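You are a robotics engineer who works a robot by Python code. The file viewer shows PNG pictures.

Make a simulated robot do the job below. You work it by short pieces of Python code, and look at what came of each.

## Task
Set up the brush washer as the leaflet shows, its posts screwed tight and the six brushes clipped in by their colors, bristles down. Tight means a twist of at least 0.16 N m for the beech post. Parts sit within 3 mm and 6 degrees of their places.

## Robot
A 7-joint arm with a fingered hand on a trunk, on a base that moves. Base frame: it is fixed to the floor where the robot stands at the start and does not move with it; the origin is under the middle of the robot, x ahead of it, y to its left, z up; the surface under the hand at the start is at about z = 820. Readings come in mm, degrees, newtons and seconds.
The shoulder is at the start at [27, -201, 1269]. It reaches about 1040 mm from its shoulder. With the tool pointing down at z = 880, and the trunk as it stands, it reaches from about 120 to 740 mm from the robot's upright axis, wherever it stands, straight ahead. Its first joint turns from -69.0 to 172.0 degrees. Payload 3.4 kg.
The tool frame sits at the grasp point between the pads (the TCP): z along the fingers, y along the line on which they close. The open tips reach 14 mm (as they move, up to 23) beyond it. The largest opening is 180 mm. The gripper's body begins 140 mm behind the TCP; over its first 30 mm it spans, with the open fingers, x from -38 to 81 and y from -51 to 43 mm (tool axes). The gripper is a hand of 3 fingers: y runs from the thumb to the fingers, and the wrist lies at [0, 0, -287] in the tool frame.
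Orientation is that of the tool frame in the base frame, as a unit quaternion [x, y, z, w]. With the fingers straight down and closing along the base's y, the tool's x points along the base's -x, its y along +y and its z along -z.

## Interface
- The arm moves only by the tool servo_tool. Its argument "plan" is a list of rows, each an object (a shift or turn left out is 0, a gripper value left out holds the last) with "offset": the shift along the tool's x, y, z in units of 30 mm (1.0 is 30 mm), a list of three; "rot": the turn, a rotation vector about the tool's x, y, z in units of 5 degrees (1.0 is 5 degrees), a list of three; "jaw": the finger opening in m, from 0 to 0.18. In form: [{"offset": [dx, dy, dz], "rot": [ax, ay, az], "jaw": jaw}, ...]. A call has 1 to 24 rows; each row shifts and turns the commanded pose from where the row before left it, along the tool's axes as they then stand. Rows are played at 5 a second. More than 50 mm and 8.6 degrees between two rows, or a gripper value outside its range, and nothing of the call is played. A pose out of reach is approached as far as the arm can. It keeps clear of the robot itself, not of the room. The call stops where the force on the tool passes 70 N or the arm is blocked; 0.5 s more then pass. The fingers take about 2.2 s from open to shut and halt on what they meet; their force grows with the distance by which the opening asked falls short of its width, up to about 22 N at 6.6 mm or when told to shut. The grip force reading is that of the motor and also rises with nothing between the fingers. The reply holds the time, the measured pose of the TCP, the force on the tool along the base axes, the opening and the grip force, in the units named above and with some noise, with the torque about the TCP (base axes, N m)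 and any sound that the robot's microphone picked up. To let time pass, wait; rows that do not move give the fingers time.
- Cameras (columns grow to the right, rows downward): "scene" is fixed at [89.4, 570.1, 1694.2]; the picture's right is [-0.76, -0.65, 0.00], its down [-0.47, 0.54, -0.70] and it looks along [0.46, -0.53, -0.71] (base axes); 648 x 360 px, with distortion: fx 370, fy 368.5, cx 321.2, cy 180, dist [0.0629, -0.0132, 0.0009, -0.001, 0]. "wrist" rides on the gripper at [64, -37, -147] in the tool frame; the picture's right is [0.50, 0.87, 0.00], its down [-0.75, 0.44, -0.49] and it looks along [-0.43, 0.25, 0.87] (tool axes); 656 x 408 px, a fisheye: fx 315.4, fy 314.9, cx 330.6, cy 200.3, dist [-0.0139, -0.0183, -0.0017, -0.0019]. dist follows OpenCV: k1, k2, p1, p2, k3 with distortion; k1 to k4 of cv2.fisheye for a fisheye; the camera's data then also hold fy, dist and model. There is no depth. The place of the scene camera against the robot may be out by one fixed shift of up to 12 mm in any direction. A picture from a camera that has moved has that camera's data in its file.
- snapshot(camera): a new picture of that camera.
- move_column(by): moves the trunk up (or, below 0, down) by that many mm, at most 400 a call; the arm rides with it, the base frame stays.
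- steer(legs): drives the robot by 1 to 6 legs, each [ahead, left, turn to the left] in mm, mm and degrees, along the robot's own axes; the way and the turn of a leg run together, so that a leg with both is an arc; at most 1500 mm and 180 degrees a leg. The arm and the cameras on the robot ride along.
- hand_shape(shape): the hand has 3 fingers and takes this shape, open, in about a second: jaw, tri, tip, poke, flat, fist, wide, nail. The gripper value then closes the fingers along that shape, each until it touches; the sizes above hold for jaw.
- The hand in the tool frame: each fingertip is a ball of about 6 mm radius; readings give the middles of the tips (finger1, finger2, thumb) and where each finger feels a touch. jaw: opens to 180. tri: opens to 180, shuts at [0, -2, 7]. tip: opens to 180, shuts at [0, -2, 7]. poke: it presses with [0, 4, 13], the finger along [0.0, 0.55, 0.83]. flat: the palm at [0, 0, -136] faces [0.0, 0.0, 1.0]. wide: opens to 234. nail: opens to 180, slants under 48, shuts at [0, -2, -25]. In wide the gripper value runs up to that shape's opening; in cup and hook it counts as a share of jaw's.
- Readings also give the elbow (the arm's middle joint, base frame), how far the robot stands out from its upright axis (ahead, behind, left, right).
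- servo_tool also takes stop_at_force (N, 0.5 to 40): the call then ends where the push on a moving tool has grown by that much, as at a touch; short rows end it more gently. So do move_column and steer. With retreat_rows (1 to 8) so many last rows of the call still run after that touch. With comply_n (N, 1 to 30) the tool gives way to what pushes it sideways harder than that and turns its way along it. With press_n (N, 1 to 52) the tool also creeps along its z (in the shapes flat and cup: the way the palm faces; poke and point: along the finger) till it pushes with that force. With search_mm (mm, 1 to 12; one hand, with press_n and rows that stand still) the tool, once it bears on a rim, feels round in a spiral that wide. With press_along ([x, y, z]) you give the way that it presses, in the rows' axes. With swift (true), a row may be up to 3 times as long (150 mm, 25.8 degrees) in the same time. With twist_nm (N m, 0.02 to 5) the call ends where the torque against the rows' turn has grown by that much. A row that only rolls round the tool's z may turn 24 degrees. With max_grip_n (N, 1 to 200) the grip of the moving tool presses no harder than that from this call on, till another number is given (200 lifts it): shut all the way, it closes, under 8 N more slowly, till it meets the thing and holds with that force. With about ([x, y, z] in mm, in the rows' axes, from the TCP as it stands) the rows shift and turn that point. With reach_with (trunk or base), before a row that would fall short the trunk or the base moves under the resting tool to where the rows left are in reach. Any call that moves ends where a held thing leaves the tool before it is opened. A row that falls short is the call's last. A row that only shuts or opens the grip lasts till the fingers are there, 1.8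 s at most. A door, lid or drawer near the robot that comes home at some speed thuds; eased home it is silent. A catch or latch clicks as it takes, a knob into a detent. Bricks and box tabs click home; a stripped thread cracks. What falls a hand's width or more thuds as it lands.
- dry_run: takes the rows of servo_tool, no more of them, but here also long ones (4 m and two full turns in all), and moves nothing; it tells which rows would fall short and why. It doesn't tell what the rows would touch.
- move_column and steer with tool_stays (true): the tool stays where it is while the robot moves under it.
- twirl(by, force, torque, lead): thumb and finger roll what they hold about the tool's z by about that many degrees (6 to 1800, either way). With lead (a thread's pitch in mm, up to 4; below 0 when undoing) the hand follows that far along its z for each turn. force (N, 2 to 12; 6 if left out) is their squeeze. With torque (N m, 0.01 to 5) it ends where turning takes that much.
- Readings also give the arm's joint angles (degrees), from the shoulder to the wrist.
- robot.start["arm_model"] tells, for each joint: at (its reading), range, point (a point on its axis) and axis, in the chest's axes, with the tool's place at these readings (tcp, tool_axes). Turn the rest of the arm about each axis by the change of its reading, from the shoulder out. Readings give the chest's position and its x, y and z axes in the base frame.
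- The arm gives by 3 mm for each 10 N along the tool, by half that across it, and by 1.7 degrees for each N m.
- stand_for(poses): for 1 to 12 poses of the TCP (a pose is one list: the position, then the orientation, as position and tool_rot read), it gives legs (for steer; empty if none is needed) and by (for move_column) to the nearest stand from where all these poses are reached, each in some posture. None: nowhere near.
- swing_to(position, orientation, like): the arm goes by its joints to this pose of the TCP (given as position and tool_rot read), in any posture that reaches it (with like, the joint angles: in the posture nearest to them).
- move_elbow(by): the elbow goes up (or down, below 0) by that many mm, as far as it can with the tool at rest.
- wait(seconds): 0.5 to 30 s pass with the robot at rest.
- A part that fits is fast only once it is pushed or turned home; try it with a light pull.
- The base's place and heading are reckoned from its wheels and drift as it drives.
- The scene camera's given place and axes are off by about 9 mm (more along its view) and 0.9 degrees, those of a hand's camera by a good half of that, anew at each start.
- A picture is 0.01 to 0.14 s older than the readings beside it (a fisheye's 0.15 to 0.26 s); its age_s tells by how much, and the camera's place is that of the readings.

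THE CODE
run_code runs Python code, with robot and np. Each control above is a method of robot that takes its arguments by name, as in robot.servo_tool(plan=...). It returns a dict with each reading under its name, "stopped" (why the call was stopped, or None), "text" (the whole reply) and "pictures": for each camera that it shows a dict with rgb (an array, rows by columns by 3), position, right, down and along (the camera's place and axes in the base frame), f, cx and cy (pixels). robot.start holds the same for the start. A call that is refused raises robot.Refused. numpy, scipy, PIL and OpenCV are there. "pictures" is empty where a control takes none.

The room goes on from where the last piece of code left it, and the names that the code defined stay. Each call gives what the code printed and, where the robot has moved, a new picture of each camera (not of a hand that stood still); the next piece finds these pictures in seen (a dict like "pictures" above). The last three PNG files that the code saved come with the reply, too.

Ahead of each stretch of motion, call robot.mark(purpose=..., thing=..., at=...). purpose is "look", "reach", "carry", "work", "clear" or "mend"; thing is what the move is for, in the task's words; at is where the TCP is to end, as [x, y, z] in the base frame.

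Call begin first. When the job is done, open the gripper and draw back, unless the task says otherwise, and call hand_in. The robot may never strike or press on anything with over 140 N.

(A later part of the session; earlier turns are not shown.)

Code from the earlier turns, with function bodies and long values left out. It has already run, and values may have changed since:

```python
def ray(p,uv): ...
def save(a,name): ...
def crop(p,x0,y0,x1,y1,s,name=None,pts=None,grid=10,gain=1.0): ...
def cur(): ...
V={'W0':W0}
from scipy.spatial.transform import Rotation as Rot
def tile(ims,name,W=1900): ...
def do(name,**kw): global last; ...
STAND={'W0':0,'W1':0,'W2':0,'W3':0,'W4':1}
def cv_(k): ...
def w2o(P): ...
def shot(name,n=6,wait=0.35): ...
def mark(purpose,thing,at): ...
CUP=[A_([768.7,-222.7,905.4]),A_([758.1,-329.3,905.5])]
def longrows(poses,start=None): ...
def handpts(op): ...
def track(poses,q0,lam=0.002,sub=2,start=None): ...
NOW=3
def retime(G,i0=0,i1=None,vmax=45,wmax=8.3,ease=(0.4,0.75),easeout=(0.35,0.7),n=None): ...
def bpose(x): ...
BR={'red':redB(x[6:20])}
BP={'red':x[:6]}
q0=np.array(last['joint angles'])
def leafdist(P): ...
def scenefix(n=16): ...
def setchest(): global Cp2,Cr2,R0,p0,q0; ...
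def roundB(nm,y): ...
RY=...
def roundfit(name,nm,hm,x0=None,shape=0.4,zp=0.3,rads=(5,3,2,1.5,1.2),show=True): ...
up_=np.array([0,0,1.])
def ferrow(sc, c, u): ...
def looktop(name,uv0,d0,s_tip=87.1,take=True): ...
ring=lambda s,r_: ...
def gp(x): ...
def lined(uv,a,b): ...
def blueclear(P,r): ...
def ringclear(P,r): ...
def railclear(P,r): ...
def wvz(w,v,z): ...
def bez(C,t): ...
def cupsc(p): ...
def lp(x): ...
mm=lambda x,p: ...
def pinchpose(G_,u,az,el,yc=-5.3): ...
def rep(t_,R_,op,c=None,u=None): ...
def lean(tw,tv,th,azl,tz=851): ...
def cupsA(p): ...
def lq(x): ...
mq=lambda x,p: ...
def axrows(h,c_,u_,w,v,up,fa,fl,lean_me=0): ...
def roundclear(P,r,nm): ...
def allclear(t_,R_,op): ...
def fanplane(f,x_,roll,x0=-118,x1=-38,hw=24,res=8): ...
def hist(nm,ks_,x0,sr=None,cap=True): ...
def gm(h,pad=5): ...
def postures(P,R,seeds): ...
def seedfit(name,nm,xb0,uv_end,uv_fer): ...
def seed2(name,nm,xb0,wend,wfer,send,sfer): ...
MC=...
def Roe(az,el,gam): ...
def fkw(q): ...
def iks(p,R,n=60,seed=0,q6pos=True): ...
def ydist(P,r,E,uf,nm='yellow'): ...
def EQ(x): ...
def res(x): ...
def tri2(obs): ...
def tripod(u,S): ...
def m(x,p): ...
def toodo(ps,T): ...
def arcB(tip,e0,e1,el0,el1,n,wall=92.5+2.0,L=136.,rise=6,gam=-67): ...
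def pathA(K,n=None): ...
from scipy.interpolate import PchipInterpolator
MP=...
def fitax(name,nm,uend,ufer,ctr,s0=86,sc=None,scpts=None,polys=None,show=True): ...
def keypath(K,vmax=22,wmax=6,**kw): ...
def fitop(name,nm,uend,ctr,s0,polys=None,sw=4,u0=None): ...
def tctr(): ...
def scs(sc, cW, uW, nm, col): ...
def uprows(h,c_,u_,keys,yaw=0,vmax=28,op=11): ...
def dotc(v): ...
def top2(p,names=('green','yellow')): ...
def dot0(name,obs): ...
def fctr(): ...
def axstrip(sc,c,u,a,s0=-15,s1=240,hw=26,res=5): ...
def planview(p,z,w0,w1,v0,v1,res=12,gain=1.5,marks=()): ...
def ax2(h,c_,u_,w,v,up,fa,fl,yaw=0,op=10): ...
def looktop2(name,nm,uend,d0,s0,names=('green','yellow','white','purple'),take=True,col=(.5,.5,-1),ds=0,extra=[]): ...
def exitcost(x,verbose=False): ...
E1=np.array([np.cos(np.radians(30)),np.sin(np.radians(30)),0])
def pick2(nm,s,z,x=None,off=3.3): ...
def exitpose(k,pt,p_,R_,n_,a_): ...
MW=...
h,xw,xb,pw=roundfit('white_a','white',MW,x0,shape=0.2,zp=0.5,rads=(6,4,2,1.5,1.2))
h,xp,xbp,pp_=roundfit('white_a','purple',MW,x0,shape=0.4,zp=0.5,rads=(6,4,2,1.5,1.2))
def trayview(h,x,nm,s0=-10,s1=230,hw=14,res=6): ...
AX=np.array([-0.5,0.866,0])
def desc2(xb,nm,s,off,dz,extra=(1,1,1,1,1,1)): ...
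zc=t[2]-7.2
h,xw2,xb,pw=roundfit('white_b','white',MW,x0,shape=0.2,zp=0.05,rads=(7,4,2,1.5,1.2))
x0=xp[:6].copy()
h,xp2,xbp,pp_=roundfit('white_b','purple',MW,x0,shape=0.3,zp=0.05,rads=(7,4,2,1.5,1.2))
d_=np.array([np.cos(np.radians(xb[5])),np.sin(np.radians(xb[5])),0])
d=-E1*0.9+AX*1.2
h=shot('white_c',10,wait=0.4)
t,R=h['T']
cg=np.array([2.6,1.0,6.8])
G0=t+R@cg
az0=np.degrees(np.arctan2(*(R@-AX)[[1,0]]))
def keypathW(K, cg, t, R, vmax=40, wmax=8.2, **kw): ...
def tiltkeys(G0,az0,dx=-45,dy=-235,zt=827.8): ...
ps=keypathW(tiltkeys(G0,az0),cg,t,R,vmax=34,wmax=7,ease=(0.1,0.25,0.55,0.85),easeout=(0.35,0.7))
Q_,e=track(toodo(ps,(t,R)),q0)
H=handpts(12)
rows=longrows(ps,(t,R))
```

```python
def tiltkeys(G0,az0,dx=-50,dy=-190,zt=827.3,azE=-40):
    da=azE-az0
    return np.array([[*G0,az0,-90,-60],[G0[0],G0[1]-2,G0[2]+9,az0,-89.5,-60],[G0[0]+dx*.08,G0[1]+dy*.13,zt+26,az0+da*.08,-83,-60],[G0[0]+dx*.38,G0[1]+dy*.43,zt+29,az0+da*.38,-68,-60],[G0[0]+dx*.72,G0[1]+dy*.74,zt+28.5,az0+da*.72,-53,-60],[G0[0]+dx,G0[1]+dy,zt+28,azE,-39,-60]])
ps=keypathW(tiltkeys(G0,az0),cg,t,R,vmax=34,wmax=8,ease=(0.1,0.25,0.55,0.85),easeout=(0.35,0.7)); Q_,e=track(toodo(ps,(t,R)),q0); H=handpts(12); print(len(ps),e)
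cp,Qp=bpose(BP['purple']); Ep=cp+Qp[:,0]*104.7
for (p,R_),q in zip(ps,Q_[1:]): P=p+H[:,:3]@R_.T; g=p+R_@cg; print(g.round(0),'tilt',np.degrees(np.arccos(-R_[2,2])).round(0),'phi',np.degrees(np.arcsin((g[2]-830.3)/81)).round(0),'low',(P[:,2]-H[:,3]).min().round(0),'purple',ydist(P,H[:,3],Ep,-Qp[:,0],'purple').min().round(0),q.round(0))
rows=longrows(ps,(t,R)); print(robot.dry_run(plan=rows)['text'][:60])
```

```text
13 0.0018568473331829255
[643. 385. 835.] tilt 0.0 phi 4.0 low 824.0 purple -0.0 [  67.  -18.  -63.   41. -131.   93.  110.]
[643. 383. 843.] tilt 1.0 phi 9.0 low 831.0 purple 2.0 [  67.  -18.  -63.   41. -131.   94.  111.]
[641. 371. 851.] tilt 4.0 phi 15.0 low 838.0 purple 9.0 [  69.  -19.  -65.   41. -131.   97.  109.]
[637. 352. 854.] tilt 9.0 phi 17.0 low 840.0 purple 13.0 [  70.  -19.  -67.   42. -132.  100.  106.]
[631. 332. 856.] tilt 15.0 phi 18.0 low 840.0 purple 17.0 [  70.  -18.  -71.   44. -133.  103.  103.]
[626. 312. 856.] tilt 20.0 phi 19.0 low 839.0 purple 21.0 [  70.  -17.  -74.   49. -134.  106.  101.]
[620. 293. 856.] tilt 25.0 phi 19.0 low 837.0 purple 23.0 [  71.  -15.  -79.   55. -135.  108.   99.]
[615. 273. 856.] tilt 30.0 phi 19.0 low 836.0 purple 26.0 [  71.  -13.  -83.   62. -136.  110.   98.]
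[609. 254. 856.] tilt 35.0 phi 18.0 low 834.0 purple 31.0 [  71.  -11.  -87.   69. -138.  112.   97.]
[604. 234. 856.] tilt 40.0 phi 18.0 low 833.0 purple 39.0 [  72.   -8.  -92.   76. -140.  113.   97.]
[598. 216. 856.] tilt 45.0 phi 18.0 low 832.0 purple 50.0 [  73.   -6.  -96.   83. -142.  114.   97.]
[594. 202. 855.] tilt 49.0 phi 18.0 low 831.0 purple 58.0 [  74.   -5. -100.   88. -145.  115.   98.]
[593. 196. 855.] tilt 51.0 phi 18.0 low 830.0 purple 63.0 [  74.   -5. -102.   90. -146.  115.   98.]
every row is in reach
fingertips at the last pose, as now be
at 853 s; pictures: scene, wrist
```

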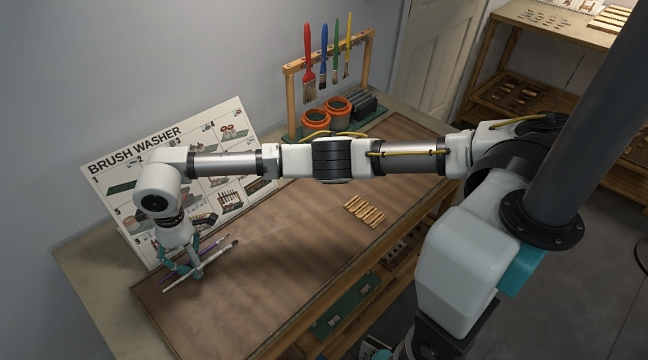

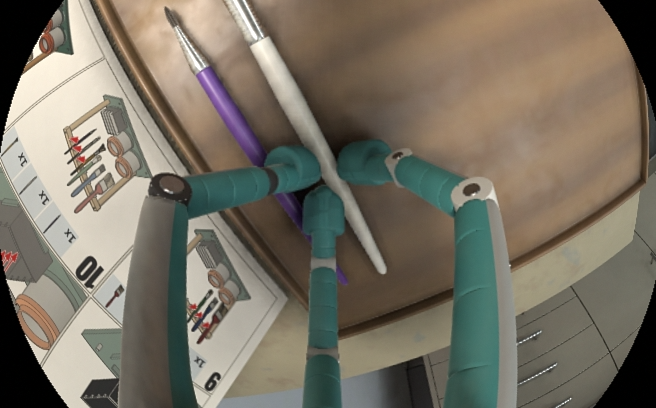

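```python
ps=keypathW(tiltkeys(G0,az0,dx=-45,dy=-200,azE=-25),cg,t,R,vmax=34,wmax=8.3,ease=(0.1,0.25,0.55,0.85),easeout=(0.35,0.7)); Q_,e=track(toodo(ps,(t,R)),q0); print(len(ps),e,Q_[:,5].round(0))
cl=[]
for p,R_ in ps:
    g=p+R_@cg; f=-(R_@AX); f[2]=0; f/=np.linalg.norm(f); ph=min(np.arccos(-R_[2,2]),np.radians(18)); tip=g+132*(f*np.cos(ph)+up_*np.sin(ph)); cl.append(leafdist(w2o(tip)[None])[0])
print(np.round(cl))
rows=longrows(ps,(t,R)); dr=robot.dry_run(plan=rows)['text']; print(dr[:40])
if min(cl)>25 and Q_[:,5].max()<114 and dr.startswith('every'):
    mark('carry','white brush',w2o(ps[-1][0]))
    r=do('servo_tool',plan=rows)
    h=shot('white_d',10,wait=0.4); sc=V['white_d']['sc']=scenefix()
    tile([crop(h,190,0,460,380,3,grid=20,gain=1.2),crop(sc,170,170,300,280,7,gain=1.4)],'a.png')
```

```text
14 0.0014805484318789867 [ 92.  93.  94.  96. 100. 102. 105. 107. 108. 109. 109. 109. 109. 108.
 108.]
[68. 69. 69. 68. 65. 61. 52. 44. 36. 30. 25. 21. 19. 18.]
every row is in reach
fingertips at the
at 853 s; pictures: scene, wrist
```

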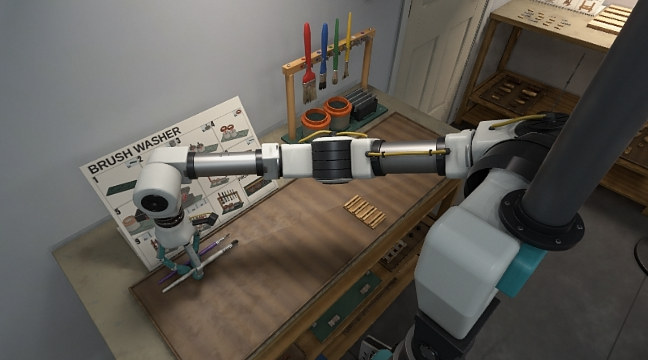

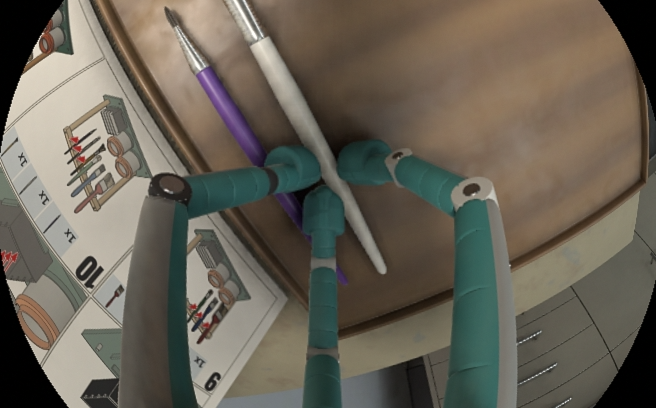

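```python
def tiltrun(G0,az0,t,R,L,**kw):
    ps=keypathW(tiltkeys(G0,az0,**kw),cg,t,R,vmax=34,wmax=8.3,ease=(0.1,0.25,0.55,0.85),easeout=(0.35,0.7)); Q_,e=track(toodo(ps,(t,R)),q0); print(len(ps),e,Q_[:,5].round(0),Q_[-1].round(0)); cl=[]
    for p,R_ in ps:
        g=p+R_@cg; f=-(R_@AX); f[2]=0; f/=np.linalg.norm(f); ph=min(np.arccos(-R_[2,2]),np.radians(18)); cl.append(leafdist(w2o(g+L*(f*np.cos(ph)+up_*np.sin(ph)))[None])[0])
    print(np.round(cl)); rows=longrows(ps,(t,R)); dr=robot.dry_run(plan=rows)['text']; print(dr[:22])
    return ps,rows,min(cl)>28 and Q_[:,5].max()<114 and dr.startswith('every')
ps,rows,ok=tiltrun(G0,az0,t,R,132,dx=-65,dy=-205,azE=-25)
if ok:
    mark('carry','white brush',w2o(ps[-1][0]))
    r=do('servo_tool',plan=rows)
    h=shot('white_d',10,wait=0.4); sc=V['white_d']['sc']=scenefix()
    tile([crop(h,190,0,460,380,3,grid=20,gain=1.2),crop(sc,170,170,300,280,7,gain=1.4)],'a.png')
```

```text
14 0.001203794892561575 [ 92.  93.  94.  97. 100. 103. 105. 107. 109. 110. 110. 110. 110. 110.
 110.] [  76.    3. -106.  106. -150.  110.   95.]
[68. 69. 70. 70. 68. 66. 59. 52. 47. 42. 38. 36. 35. 35.]
every row is in reach

t 853.9 stopped: stopped in row 5: the held thing left the tool; the commanded pose is now the measured one | pos [639.4, 368.5, 858.2] z [ 0.003 -0.084 -0.996] y [-0.515  0.854 -0.074] F [-0.2, 0.1, 0.0] T [-0.01, 0.02, 0.02] open 7.8 gf 4.3
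   q [68.5, -18.4, -65.1, 42.6, -131.5, 97.3, 109.0] tips [[4.7, 3.2, 6.5], [-5.5, 3.1, 4.8], [-0.1, -8.3, 6.3]]
    {"joints allow a turn about the tool's z of": [70.0, -280.0], 'stopped in row 5': 'the held thing left the tool; the commanded pose is now the measured one'}
scene shift [ 0.52 -1.43]
at 854 s; pictures: scene, wrist, a.png
```

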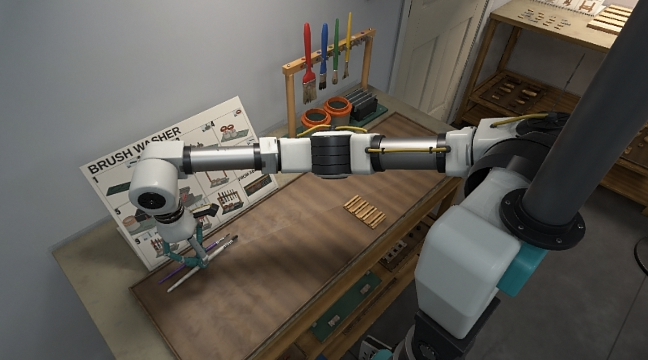

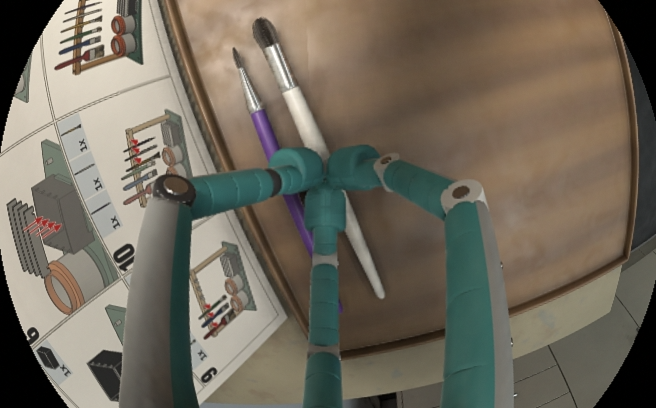

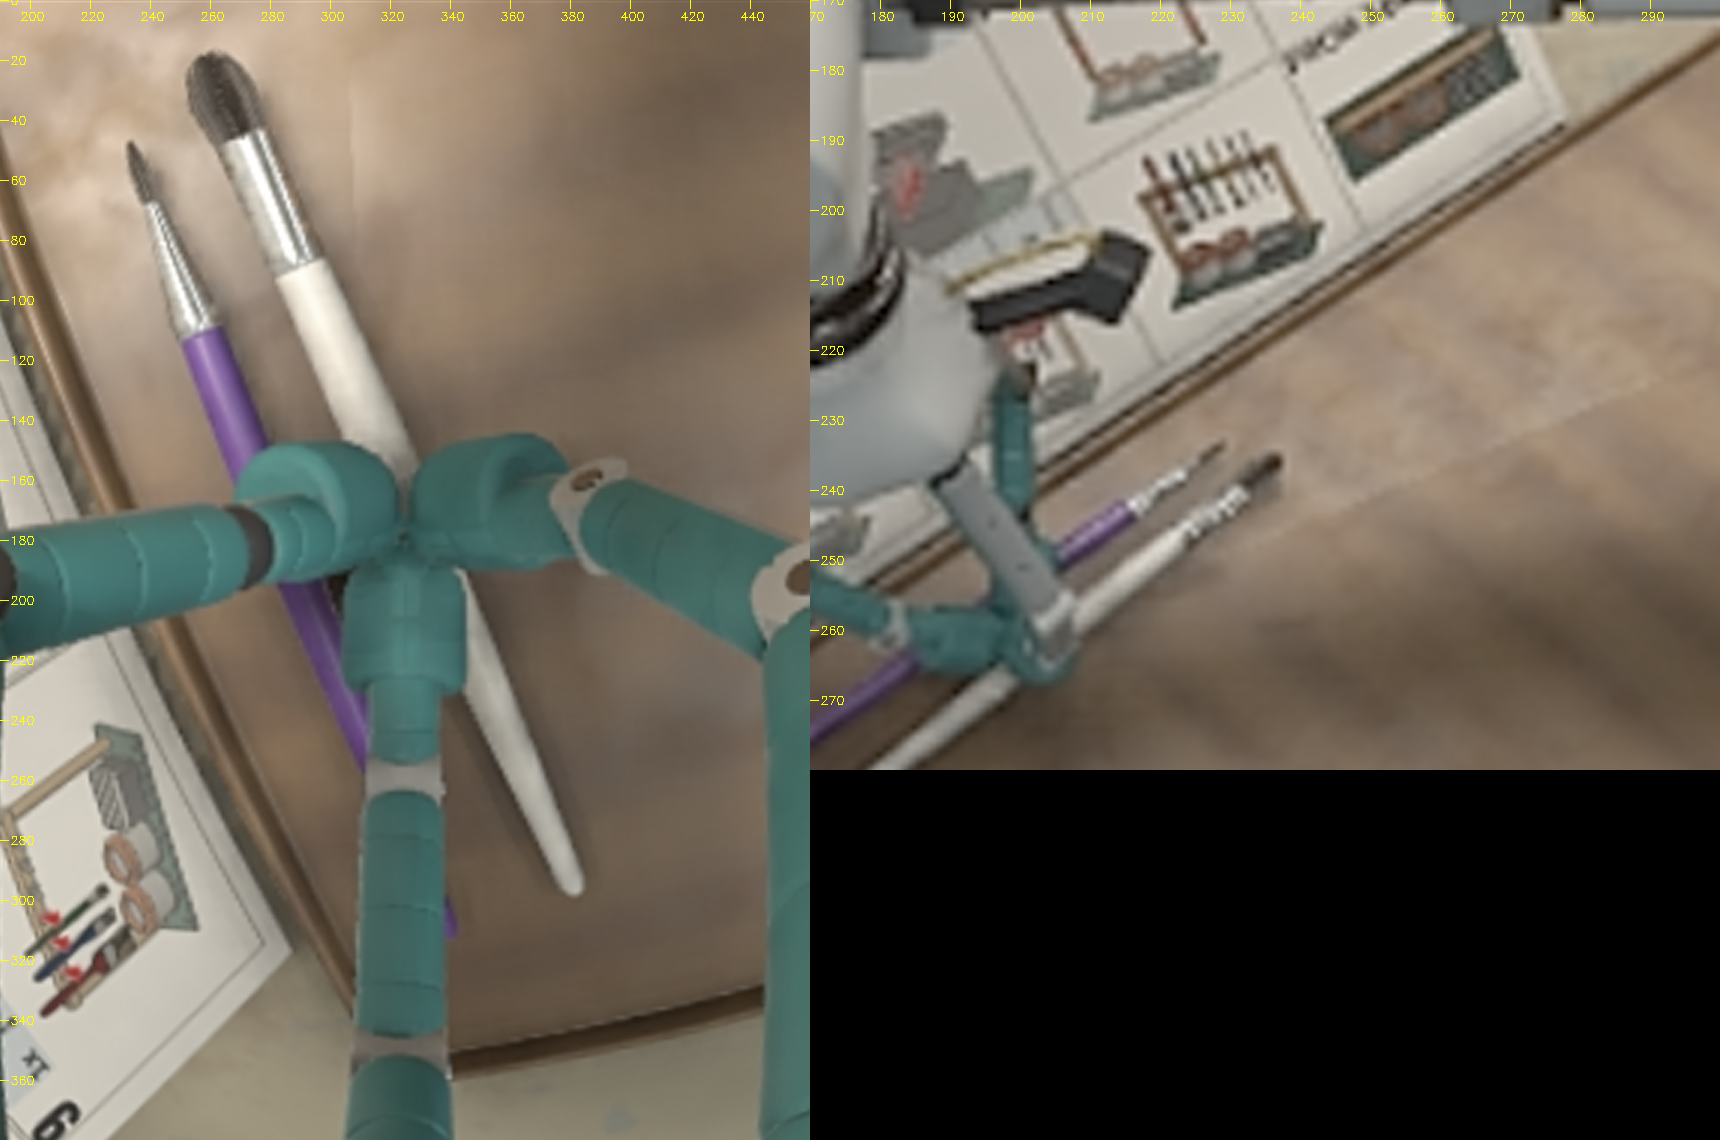

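```python
def seedtray(name,nm,uend,ufer,z):
    h=cv_(name); P=[]
    for uv in (uend,ufer):
        r_=ray(h,[uv])[0]; P.append(h['position']+r_*(z-h['position'][2])/r_[2])
    d=P[1]-P[0]; L=np.linalg.norm(d); d/=L; print('seed length',L.round(1)); c=P[1]-d*(BR[nm]['f'][0][0]-BR[nm]['a']); return np.r_[c[:2],z,np.degrees(np.arctan2(d[1],d[0]))%360,-1,0]
for nm_,a,b in (('white_c',(382,270),(259,42)),('white_d',(381,295),(291,90))):
    x0=seedtray(nm_,'white',a,b,833.0); hh,x,xb_,pw=roundfit(nm_,'white',MP+[[(302,185),(348,185),(348,232),(340,240),(346,408),(300,408),(309,240),(302,232)]] if nm_=='white_c' else MC,x0,shape=0.02,zp=2,rads=(4,3,2,1.5,1.2))
xw3=x; h=hh; save(trayview(h,xw3,'white'),'b.png')
print([k for k in V if k.startswith('green') or k.startswith('yellow')])
for k in V:
    if k.startswith('green') or k.startswith('yellow'):
        rd=V[k]['rd']
        if rd['position'][2]<845 and rd['gripper_force']>1: print(k,rd['time_s'],rd['position'],rd['opening'],rd['gripper_force'],rd['fingertips'],rd.get('touch'),rd.get('mean force'))
```

```text
seed length 155.5
[638.73 359.13 831.39 263.69  -1.19  -0.     2.89   3.89   4.73   5.47
   5.87   5.2  161.7 ] n 142 med 0.11
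white in tool [ 18.5 -21.    7.4   1.4  -1.1 123.9]
seed length 159.9
[642.52 366.85 835.   263.88  -0.63   0.     2.89   3.88   4.72   5.47
   5.86   5.19 161.73] n 129 med 0.18
white in tool [ -2.8   1.4  24.4  -4.2   2.9 127. ]
['green_a', 'green_b', 'green_g', 'green_i', 'green_j', 'green_k', 'green_l', 'green_m', 'green_n', 'green_o', 'green_p', 'green_q', 'green_r', 'green_s', 'green_t', 'green_u', 'green_v', 'green_w', 'green_x', 'green_y', 'green_z', 'green_A', 'green_B', 'green_C', 'green_D', 'green_E', 'green_F', 'green_G', 'green_H', 'yellow_a', 'yellow_b', 'yellow_g', 'yellow_h', 'yellow_i', 'yellow_j', 'yellow_k', 'yellow_l', 'yellow_m', 'yellow_n', 'yellow_o', 'yellow_p', 'yellow_q', 'yellow_r', 'yellow_s', 'yellow_t', 'yellow_u', 'yellow_v', 'yellow_w', 'yellow_x', 'yellow_y', 'yellow_z', 'yellow_z2', 'yellow_A', 'yellow_B', 'yellow_C', 'yellow_D', 'yellow_E']
green_g 712.5 [611.0, 405.7, 840.4] 18.3 6.4 [[7.5, 5.1, 3.8], [-8.3, 6.8, 5.4], [-0.3, -14.9, 6.2]] [[7.8, 2.4, 4.6], [-8.4, 2.8, 5.8], [0.0, -11.1, 6.7]] [0.21, -0.29, -0.09]
yellow_g 790.1 [637.3, 151.5, 839.7] 16.6 6.3 [[5.0, 5.7, 4.2], [-6.0, 6.1, 4.6], [-0.2, -13.4, 5.9]] [[4.2, 2.6, 5.9], [-4.8, 1.3, 5.9], [0.4, -9.1, 6.0]] [0.03, -0.2, 0.04]
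yellow_h 790.9 [636.6, 150.2, 839.9] 15.1 14.9 [[3.8, 6.0, 3.9], [-4.2, 6.2, 5.1], [0.1, -11.3, 5.2]] [None, None, [-0.1, -7.5, 6.1]] [0.1, -0.41, 1.17]
yellow_i 791.8 [636.9, 152.3, 844.1] 15.3 15.2 [[3.8, 6.0, 4.9], [-4.2, 6.2, 5.1], [0.1, -11.3, 5.2]] [None, None, [0.1, -8.9, 6.4]] None
yellow_j 793.0 [636.7, 150.6, 844.6] 12.9 7.0 [[4.5, 5.1, 4.5], [-4.2, 6.2, 5.1], [0.2, -12.2, 5.8]] [None, None, [0.4, -8.2, 7.6]] [-0.1, 0.07, 0.0]
yellow_m 798.6 [636.7, 148.1, 840.1] 16.0 5.2 [[6.3, 5.9, 5.2], [-6.7, 6.1, 4.7], [-0.1, -11.9, 5.8]] [[6.6, 2.0, 10.1], [-6.6, 1.9, 8.9], [-0.8, -8.9, 9.3]] [-0.61, -0.54, 7.2]
yellow_n 801.7 [634.7, 147.0, 839.6] 15.5 6.6 [[6.2, 4.9, 4.9], [-6.6, 6.2, 5.0], [-0.2, -14.7, 7.7]] [[6.4, 1.0, 5.6], [-5.6, 0.1, 5.2], [0.6, -11.0, 8.9]] [-0.39, 0.01, 1.55]
at 854 s; pictures: b.png
```

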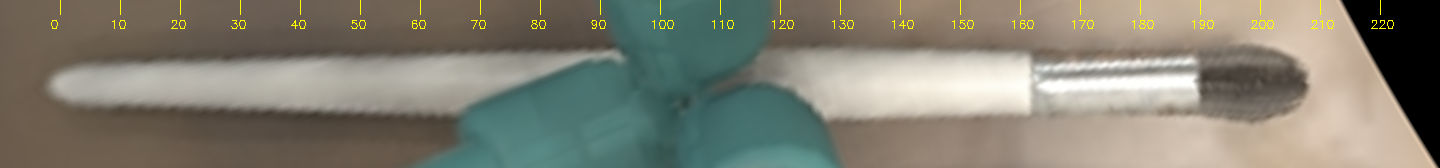

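```python
MCC=MP+[[(302,185),(348,185),(348,232),(340,240),(346,408),(300,408),(309,240),(302,232)]]
for nm_,a,b in (('white_c',(344,281),(203.5,70)),('white_d',(339,308),(257,111))):
    x0=seedtray(nm_,'purple',a,b,831.0 if nm_=='white_c' else 834.3); x0[4]=0; hh,x,xb_,pw=roundfit(nm_,'purple',MCC if nm_=='white_c' else MC,x0,shape=0.02,zp=0.3,rads=(4,3,2,1.5,1.2))
tile([crop(cv_('white_c'),255,120,410,250,6,grid=10,gain=1.5),crop(cv_('white_d'),255,120,410,250,6,grid=10,gain=1.5),crop(cv_('green_g'),255,120,410,250,6,grid=10,gain=1.5),crop(cv_('yellow_n'),255,120,410,250,6,grid=10,gain=1.5)],'a.png')
for k in V:
    rd=V[k].get('rd')
    if rd and rd.get('shape')=='nail': print(k,rd['opening'],rd['fingertips'],rd.get('touch'))
```

```text
seed length 158.1
[669.23 354.69 831.17 266.04   0.29  -0.     2.22   3.07   4.31   4.72
   5.13   4.78 160.48] n 93 med 0.12
purple in tool [ -6.5 -39.    7.4  -0.2  -0.3 121.5]
seed length 157.5
[669.89 368.73 834.25 259.86   0.06  -0.     2.22   3.07   4.3    4.72
   5.13   4.77 160.46] n 52 med 0.23
purple in tool [-27.3 -11.   25.1  -4.9   3.4 131. ]
box_r 179.5 [[83.0, 48.2, 6.9], [-82.5, 48.3, 8.3], [-0.2, -94.7, 9.1]] None
sl0_a 26.3 [[16.7, 10.3, -24.7], [-16.7, 10.0, -25.8], [0.2, -19.4, -24.9]] None
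sl0_b 16.0 [[12.8, 6.5, -24.8], [-12.3, 7.2, -23.8], [0.2, -14.9, -24.0]] None
sl0_g 16.9 [[12.8, 6.5, -24.8], [-12.3, 7.2, -23.8], [0.0, -14.9, -24.1]] [[37.3, 23.9, -26.9], None, None]
sl0_c 5.7 [[6.3, 4.1, -27.3], [-4.8, 4.4, -26.3], [0.3, -8.0, -25.7]] [[2.2, 2.3, -23.4], [-3.2, 2.1, -22.9], [0.1, -5.1, -26.0]]
sl0_d 5.4 [[6.3, 4.1, -27.3], [-4.8, 4.4, -26.3], [0.0, -9.3, -26.3]] [[3.5, 1.6, -23.1], [-3.3, 1.2, -23.2], [-0.3, -4.7, -25.7]]
sl0_h 5.3 [[6.0, 4.8, -26.3], [-4.8, 4.4, -26.3], [0.0, -9.4, -24.4]] [[3.6, 2.0, -23.9], [-2.6, 2.1, -24.2], [0.0, -4.1, -25.0]]
sl0_h2 4.4 [[5.8, 3.8, -26.1], [-6.6, 4.0, -26.2], [-0.1, -10.0, -24.0]] [[3.4, 0.5, -23.6], [-2.5, 0.3, -23.0], [0.4, -4.9, -24.9]]
sl0_h3 5.0 [[5.8, 3.8, -26.1], [-4.6, 4.0, -26.1], [-0.1, -10.0, -24.0]] [[4.8, 0.4, -24.3], [-4.2, 0.1, -23.8], [0.0, -5.5, -23.9]]
sl0_s 5.3 [[5.8, 3.8, -26.1], [-4.6, 4.0, -26.1], [-0.1, -8.9, -24.8]] [[4.8, 0.5, -23.6], [-3.0, -0.3, -24.5], [-0.3, -5.2, -25.3]]
sl0_r 17.8 [[13.0, 7.3, -25.4], [-12.5, 8.4, -25.0], [-0.2, -15.3, -25.0]] None
pre2 17.8 [[13.0, 7.3, -25.4], [-12.5, 8.4, -25.0], [-0.2, -15.3, -25.0]] None
sl1_a 17.8 [[13.0, 7.3, -25.4], [-12.5, 8.4, -25.0], [-0.2, -15.3, -25.0]] None
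sl1_b 17.8 [[13.0, 7.3, -25.4], [-12.5, 8.4, -25.0], [-0.2, -15.3, -25.0]] None
sl1_g 14.0 [[12.2, 6.9, -24.4], [-10.9, 5.7, -25.0], [0.0, -12.9, -25.3]] [[37.9, 23.9, -26.6], None, None]
sl1_c 4.1 [[5.1, 4.4, -25.9], [-5.5, 3.6, -25.6], [-0.7, -9.4, -25.8]] [[37.8, 24.5, -27.1], [-1.9, 0.8, -23.0], [0.2, -4.9, -24.6]]
sl1_h 4.0 [[5.1, 4.4, -25.9], [-3.5, 4.4, -25.8], [0.5, -8.0, -25.7]] [[2.5, 2.1, -24.6], [-1.7, 1.8, -23.4], [0.0, -4.8, -26.3]]
sl1_h2 4.0 [[5.1, 4.4, -25.9], [-3.5, 4.4, -25.8], [0.5, -8.0, -25.7]] [[1.8, 1.9, -23.0], [-2.5, 2.6, -24.5], [-0.4, -4.5, -26.2]]
sl1_h3 4.0 [[5.1, 4.4, -25.9], [-3.5, 4.4, -25.8], [0.5, -8.0, -25.7]] [[2.1, 2.3, -23.9], [-1.7, 2.6, -24.3], [0.4, -5.0, -25.2]]
sl1_s 4.1 [[5.1, 4.4, -25.9], [-3.5, 4.4, -25.8], [0.5, -8.0, -25.7]] [[2.0, 2.5, -23.3], [-2.3, 1.9, -24.3], [-0.3, -5.2, -27.0]]
sl1_s2 4.1 [[5.1, 4.4, -25.9], [-3.5, 4.4, -25.8], [0.5, -8.0, -25.7]] [[1.2, 2.8, -23.0], [-0.2, 1.5, -23.8], [0.6, -5.7, -25.1]]
sl1_s3 4.1 [[5.1, 4.4, -25.9], [-3.5, 4.4, -25.8], [0.5, -8.0, -25.7]] [[1.2, 2.8, -23.0], [-0.2, 1.5, -23.8], [0.6, -5.7, -25.1]]
sl1_s4 4.1 [[5.1, 4.4, -25.9], [-3.5, 4.4, -25.8], [0.5, -8.0, -25.7]] [None, [-1.7, 2.3, -24.0], [0.4, -5.3, -25.5]]
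sl1_r 14.4 [[9.6, 6.6, -26.0], [-10.2, 7.0, -24.8], [0.3, -12.8, -26.3]] None
sl1_m 6.6 [[5.2, 4.1, -25.9], [-6.0, 4.2, -27.0], [-0.1, -9.4, -26.2]] [[3.0, 0.9, -25.3], [-3.2, 2.1, -24.9], [0.2, -5.7, -24.3]]
sl1_m2 6.1 [[6.2, 4.2, -26.1], [-6.1, 4.5, -26.2], [0.1, -9.0, -25.3]] [[5.1, 0.6, -25.9], [-6.2, -0.3, -25.4], [-0.4, -4.8, -24.8]]
sl1_r2 14.9 [[11.9, 6.5, -24.6], [-11.9, 6.8, -24.8], [-0.5, -14.3, -25.1]] None
sl2_b 15.0 [[11.9, 6.5, -24.6], [-11.9, 6.8, -24.8], [-0.5, -14.3, -25.1]] None
sl2_b2 15.0 [[11.9, 6.5, -24.6], [-11.9, 6.8, -24.8], [-0.5, -14.3, -25.1]] None
sl2_g 15.0 [[11.9, 6.5, -24.6], [-11.9, 6.8, -24.8], [-0.5, -14.3, -25.1]] None
sl2_c 4.9 [[5.8, 4.8, -26.4], [-4.6, 3.7, -25.5], [0.7, -8.7, -25.7]] [[4.0, -0.6, -24.4], [-3.3, 0.9, -24.3], [0.1, -5.6, -25.6]]
sl2_d 5.1 [[6.2, 4.3, -26.1], [-6.3, 4.1, -25.8], [0.6, -9.1, -25.2]] [[5.6, -1.0, -24.4], [-5.7, -0.7, -23.8], [-0.4, -4.6, -25.0]]
sl2_h 5.0 [[6.2, 4.3, -26.1], [-6.3, 4.1, -25.8], [0.4, -7.9, -25.3]] [[4.1, 1.1, -23.9], [-4.0, 0.8, -23.4], [0.1, -4.4, -25.6]]
sl2_h2 4.9 [[5.9, 4.7, -24.5], [-6.2, 5.1, -25.3], [0.3, -8.8, -25.7]] [[5.2, -0.3, -25.4], [-6.4, -0.5, -27.0], [0.3, -5.6, -25.0]]
sl2_h3 4.9 [[6.2, 4.4, -26.6], [-6.4, 4.3, -25.4], [0.3, -8.8, -25.7]] [[3.7, 0.1, -24.3], [-5.0, 0.1, -24.8], [0.2, -5.5, -25.3]]
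sl2_h4 5.0 [[6.2, 4.4, -26.6], [-6.4, 4.3, -25.4], [0.3, -8.8, -25.7]] [[3.1, 0.3, -23.7], [-3.9, -0.8, -25.2], [-0.4, -5.0, -25.3]]
sl2_s 4.8 [[6.2, 4.4, -26.6], [-6.5, 3.9, -25.5], [0.3, -8.8, -25.7]] [[5.5, 0.1, -25.2], [-5.1, -0.3, -24.8], [0.1, -5.7, -25.4]]
sl2_r 14.8 [[10.5, 6.5, -24.8], [-12.4, 7.3, -24.8], [-0.3, -14.1, -24.5]] None
sl3_b 14.7 [[10.5, 6.5, -24.8], [-12.4, 7.3, -24.8], [-0.3, -14.1, -24.5]] None
sl3_b2 14.7 [[10.5, 6.5, -24.8], [-12.4, 7.3, -24.8], [-0.3, -14.1, -24.5]] None
sl3_g 14.7 [[10.5, 6.5, -24.8], [-12.4, 7.3, -24.8], [-0.3, -14.1, -24.5]] None
sl3_c 5.5 [[6.2, 4.3, -25.7], [-6.2, 4.3, -26.2], [-0.1, -9.0, -26.5]] [[3.0, 1.0, -23.3], [-3.4, 0.9, -24.0], [-0.3, -4.9, -24.5]]
sl3_c2 5.8 [[4.9, 3.8, -25.5], [-5.0, 4.1, -27.0], [-0.1, -9.0, -26.5]] [[2.5, 0.1, -22.4], [-2.0, 0.7, -22.7], [0.5, -5.4, -23.2]]
sl3_g3 9.8 [[6.8, 4.7, -26.2], [-7.5, 5.1, -25.9], [0.3, -11.9, -26.6]] None
sl3_c3 6.8 [[5.2, 3.6, -26.4], [-5.7, 3.9, -26.1], [0.5, -9.1, -26.2]] [[1.6, 0.6, -23.0], [-2.2, 1.7, -22.4], [-0.1, -5.0, -25.8]]
sl3_d 4.6 [[5.1, 3.9, -25.9], [-5.7, 3.9, -26.1], [0.7, -10.4, -24.7]] [[3.4, 0.5, -23.1], [-3.4, 2.1, -23.5], [0.3, -5.0, -24.5]]
sl3_h 4.3 [[4.4, 4.0, -25.1], [-6.1, 4.1, -24.9], [0.7, -10.4, -24.7]] [[1.7, 1.9, -22.8], [-3.1, 1.6, -23.4], [0.3, -5.1, -23.0]]
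sl3_h2 4.3 [[4.4, 4.0, -25.1], [-6.1, 4.1, -24.9], [0.7, -10.4, -24.7]] [[1.8, 1.6, -23.0], [-2.7, 1.4, -22.9], [-0.2, -5.6, -24.1]]
sl3_h3 4.3 [[4.4, 4.0, -25.1], [-6.1, 4.1, -24.9], [0.7, -10.4, -24.7]] [[3.1, 2.1, -22.7], [-2.5, 1.1, -22.8], [0.8, -4.3, -23.9]]
sl3_s 4.3 [[4.4, 4.0, -25.1], [-6.1, 4.1, -24.9], [0.7, -10.4, -24.7]] [[3.4, 2.2, -23.4], [-3.2, 2.0, -22.7], [1.2, -4.6, -24.6]]
sl3_r 10.7 [[9.9, 5.5, -24.7], [-9.9, 6.5, -25.4], [0.5, -11.7, -25.4]] None
at 854 s; pictures: a.png
```

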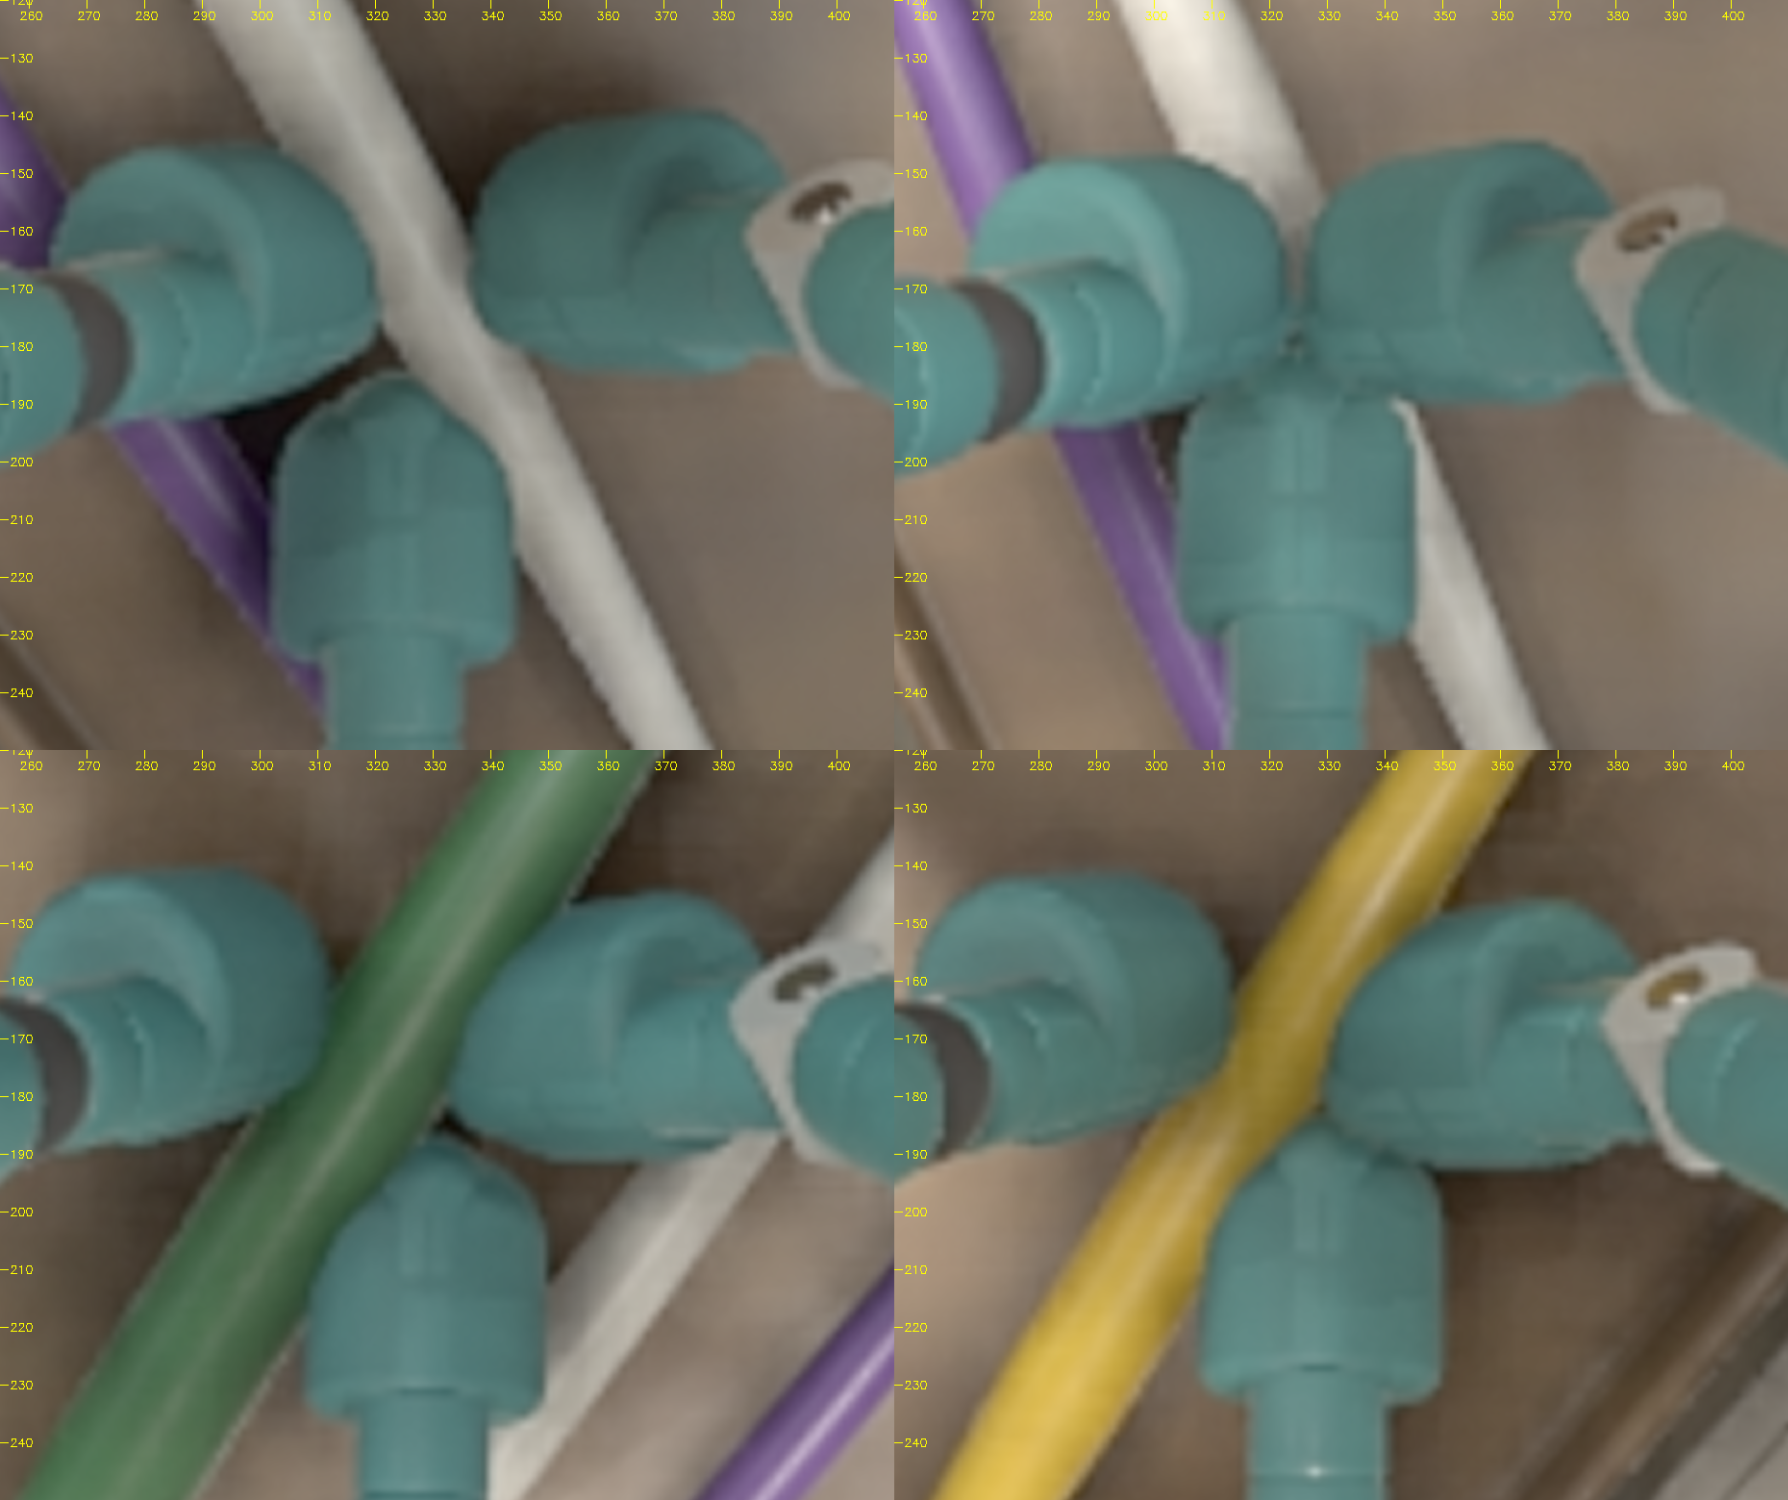

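```python
r=do('wait',seconds=0.5)
h=shot('white_e',14,wait=0.2)
x0=seedtray('white_e','purple',(339,308),(257,111),832.0); x0[4]=0; hh,xp3,xbp,pp_=roundfit('white_e','purple',MC,x0,shape=0.02,zp=1,rads=(4,3,2,1.5,1.2))
x0=seedtray('white_e','white',(381,295),(291,90),xp3[2]+0.7); h,xw3,xb,pw=roundfit('white_e','white',MC,x0,shape=0.02,zp=0.5,rads=(4,3,2,1.5,1.2))
save(np.vstack([trayview(h,xw3,'white'),trayview(h,xp3,'purple',hw=60)]),'b.png')
print(CUP,STAND['white_e'],NOW)
```

```text
t 854.5 stopped: None | pos [638.4, 370.4, 857.8] z [ 0.001 -0.079 -0.997] y [-0.513  0.856 -0.068] F [0.0, 0.6, -1.1] T [-0.01, -0.01, -0.04] open 4.8 gf 0.1
   q [68.4, -18.4, -64.9, 42.6, -131.5, 97.2, 109.0] tips [[5.6, 3.0, 7.3], [-6.0, 3.4, 6.6], [-0.1, -7.9, 7.3]]
    {'mean force': [0.21, 0.03, -0.11]}
seed length 159.4
[672.4  372.01 832.   258.88   0.01   0.     2.22   3.07   4.3    4.72
   5.13   4.78 160.46] n 17 med 0.51
purple in tool [-30.3 -10.7  26.8  -4.6   3.4 131.8]
seed length 160.0
[642.85 367.84 832.7  265.05  -1.02   0.     2.89   3.89   4.72   5.47
   5.87   5.2  161.71] n 42 med 0.55
white in tool [ -2.7   0.8  26.3  -3.6   2.5 125.7]
[array([ 768.5, -223.5,  905.4]), array([ 758.1, -329.3,  905.5])] 3 3
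at 854 s; pictures: scene, wrist, b.png
```

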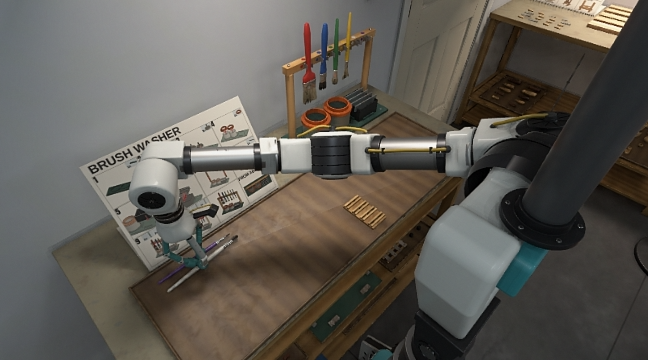

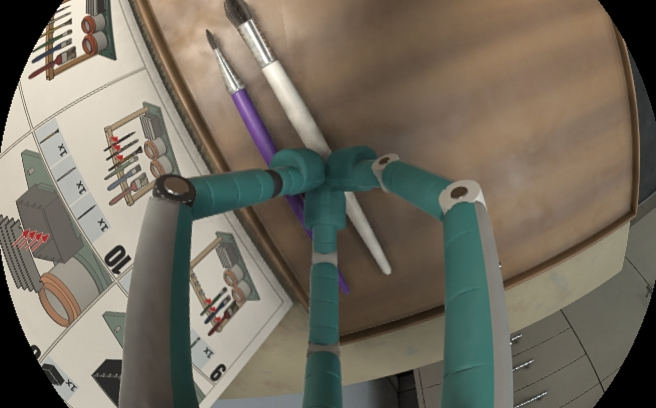

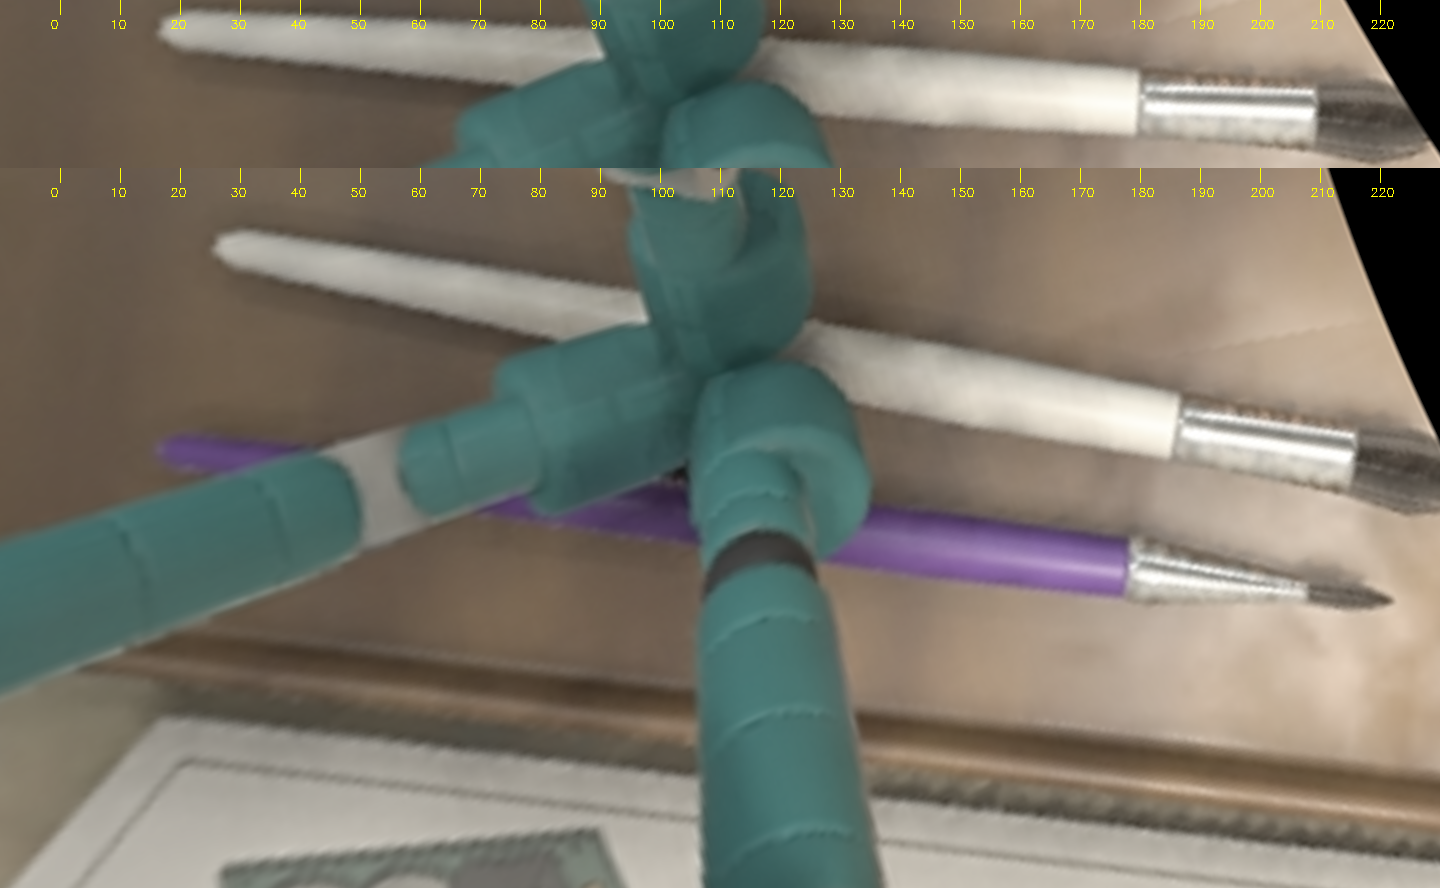

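```python
x0=seedtray('white_e','purple',(346,291),(238.5,91),832.0); x0[4]=0; hh,xp3,xbp,pp_=roundfit('white_e','purple',MC,x0,shape=0.02,zp=1,rads=(5,3,2,1.5,1.2))
x0=seedtray('white_e','white',(387,271),(271,66),xp3[2]+0.7); h,xw3,xb,pw=roundfit('white_e','white',MC,x0,shape=0.02,zp=0.5,rads=(5,3,2,1.5,1.2))
save(np.vstack([trayview(h,xw3,'white',hw=40),trayview(h,xp3,'purple',hw=50)]),'b.png')
cw,Qw=bpose(xw3[:6]); cp,Qp=bpose(xp3[:6])
for s in (60,80,100,120): P=cw-Qw[:,0]*(s-107.6); print(s,'gap between axes',np.linalg.norm(np.cross(P-cp,Qp[:,0])).round(1))
for k in ('sl0_a','sl0_b'): print(k,list(V[k].keys()))
tile([crop(V['sl0_a'],100,0,560,408,2,grid=20,gain=1.3),crop(V['sl2_h'],100,0,560,408,2,grid=20,gain=1.3)],'a.png')
```

```text
seed length 159.7
[668.19 354.89 833.25 266.14   0.22  -0.     2.22   3.07   4.3    4.71
   5.14   4.78 160.48] n 72 med 0.2
purple in tool [-17.9 -23.3  26.9  -4.9   3.1 124.6]
seed length 156.4
[640.13 350.46 833.46 269.39  -1.25  -0.     2.89   3.89   4.73   5.47
   5.86   5.2  161.69] n 138 med 0.11
white in tool [  8.5 -12.7  27.   -3.4   2.1 121.4]
60 gap between axes 30.4
80 gap between axes 29.3
100 gap between axes 28.1
120 gap between axes 27.0
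sl0_a ['position', 'right', 'down', 'along', 'f', 'cx', 'cy', 'fy', 'dist', 'model', 'age_s', 'rgb', 'tool', 'odo', 'rd', 'mask']
sl0_b ['position', 'right', 'down', 'along', 'f', 'cx', 'cy', 'fy', 'dist', 'model', 'age_s', 'rgb', 'tool', 'odo', 'rd', 'mask']
at 854 s; pictures: b.png, a.png
```

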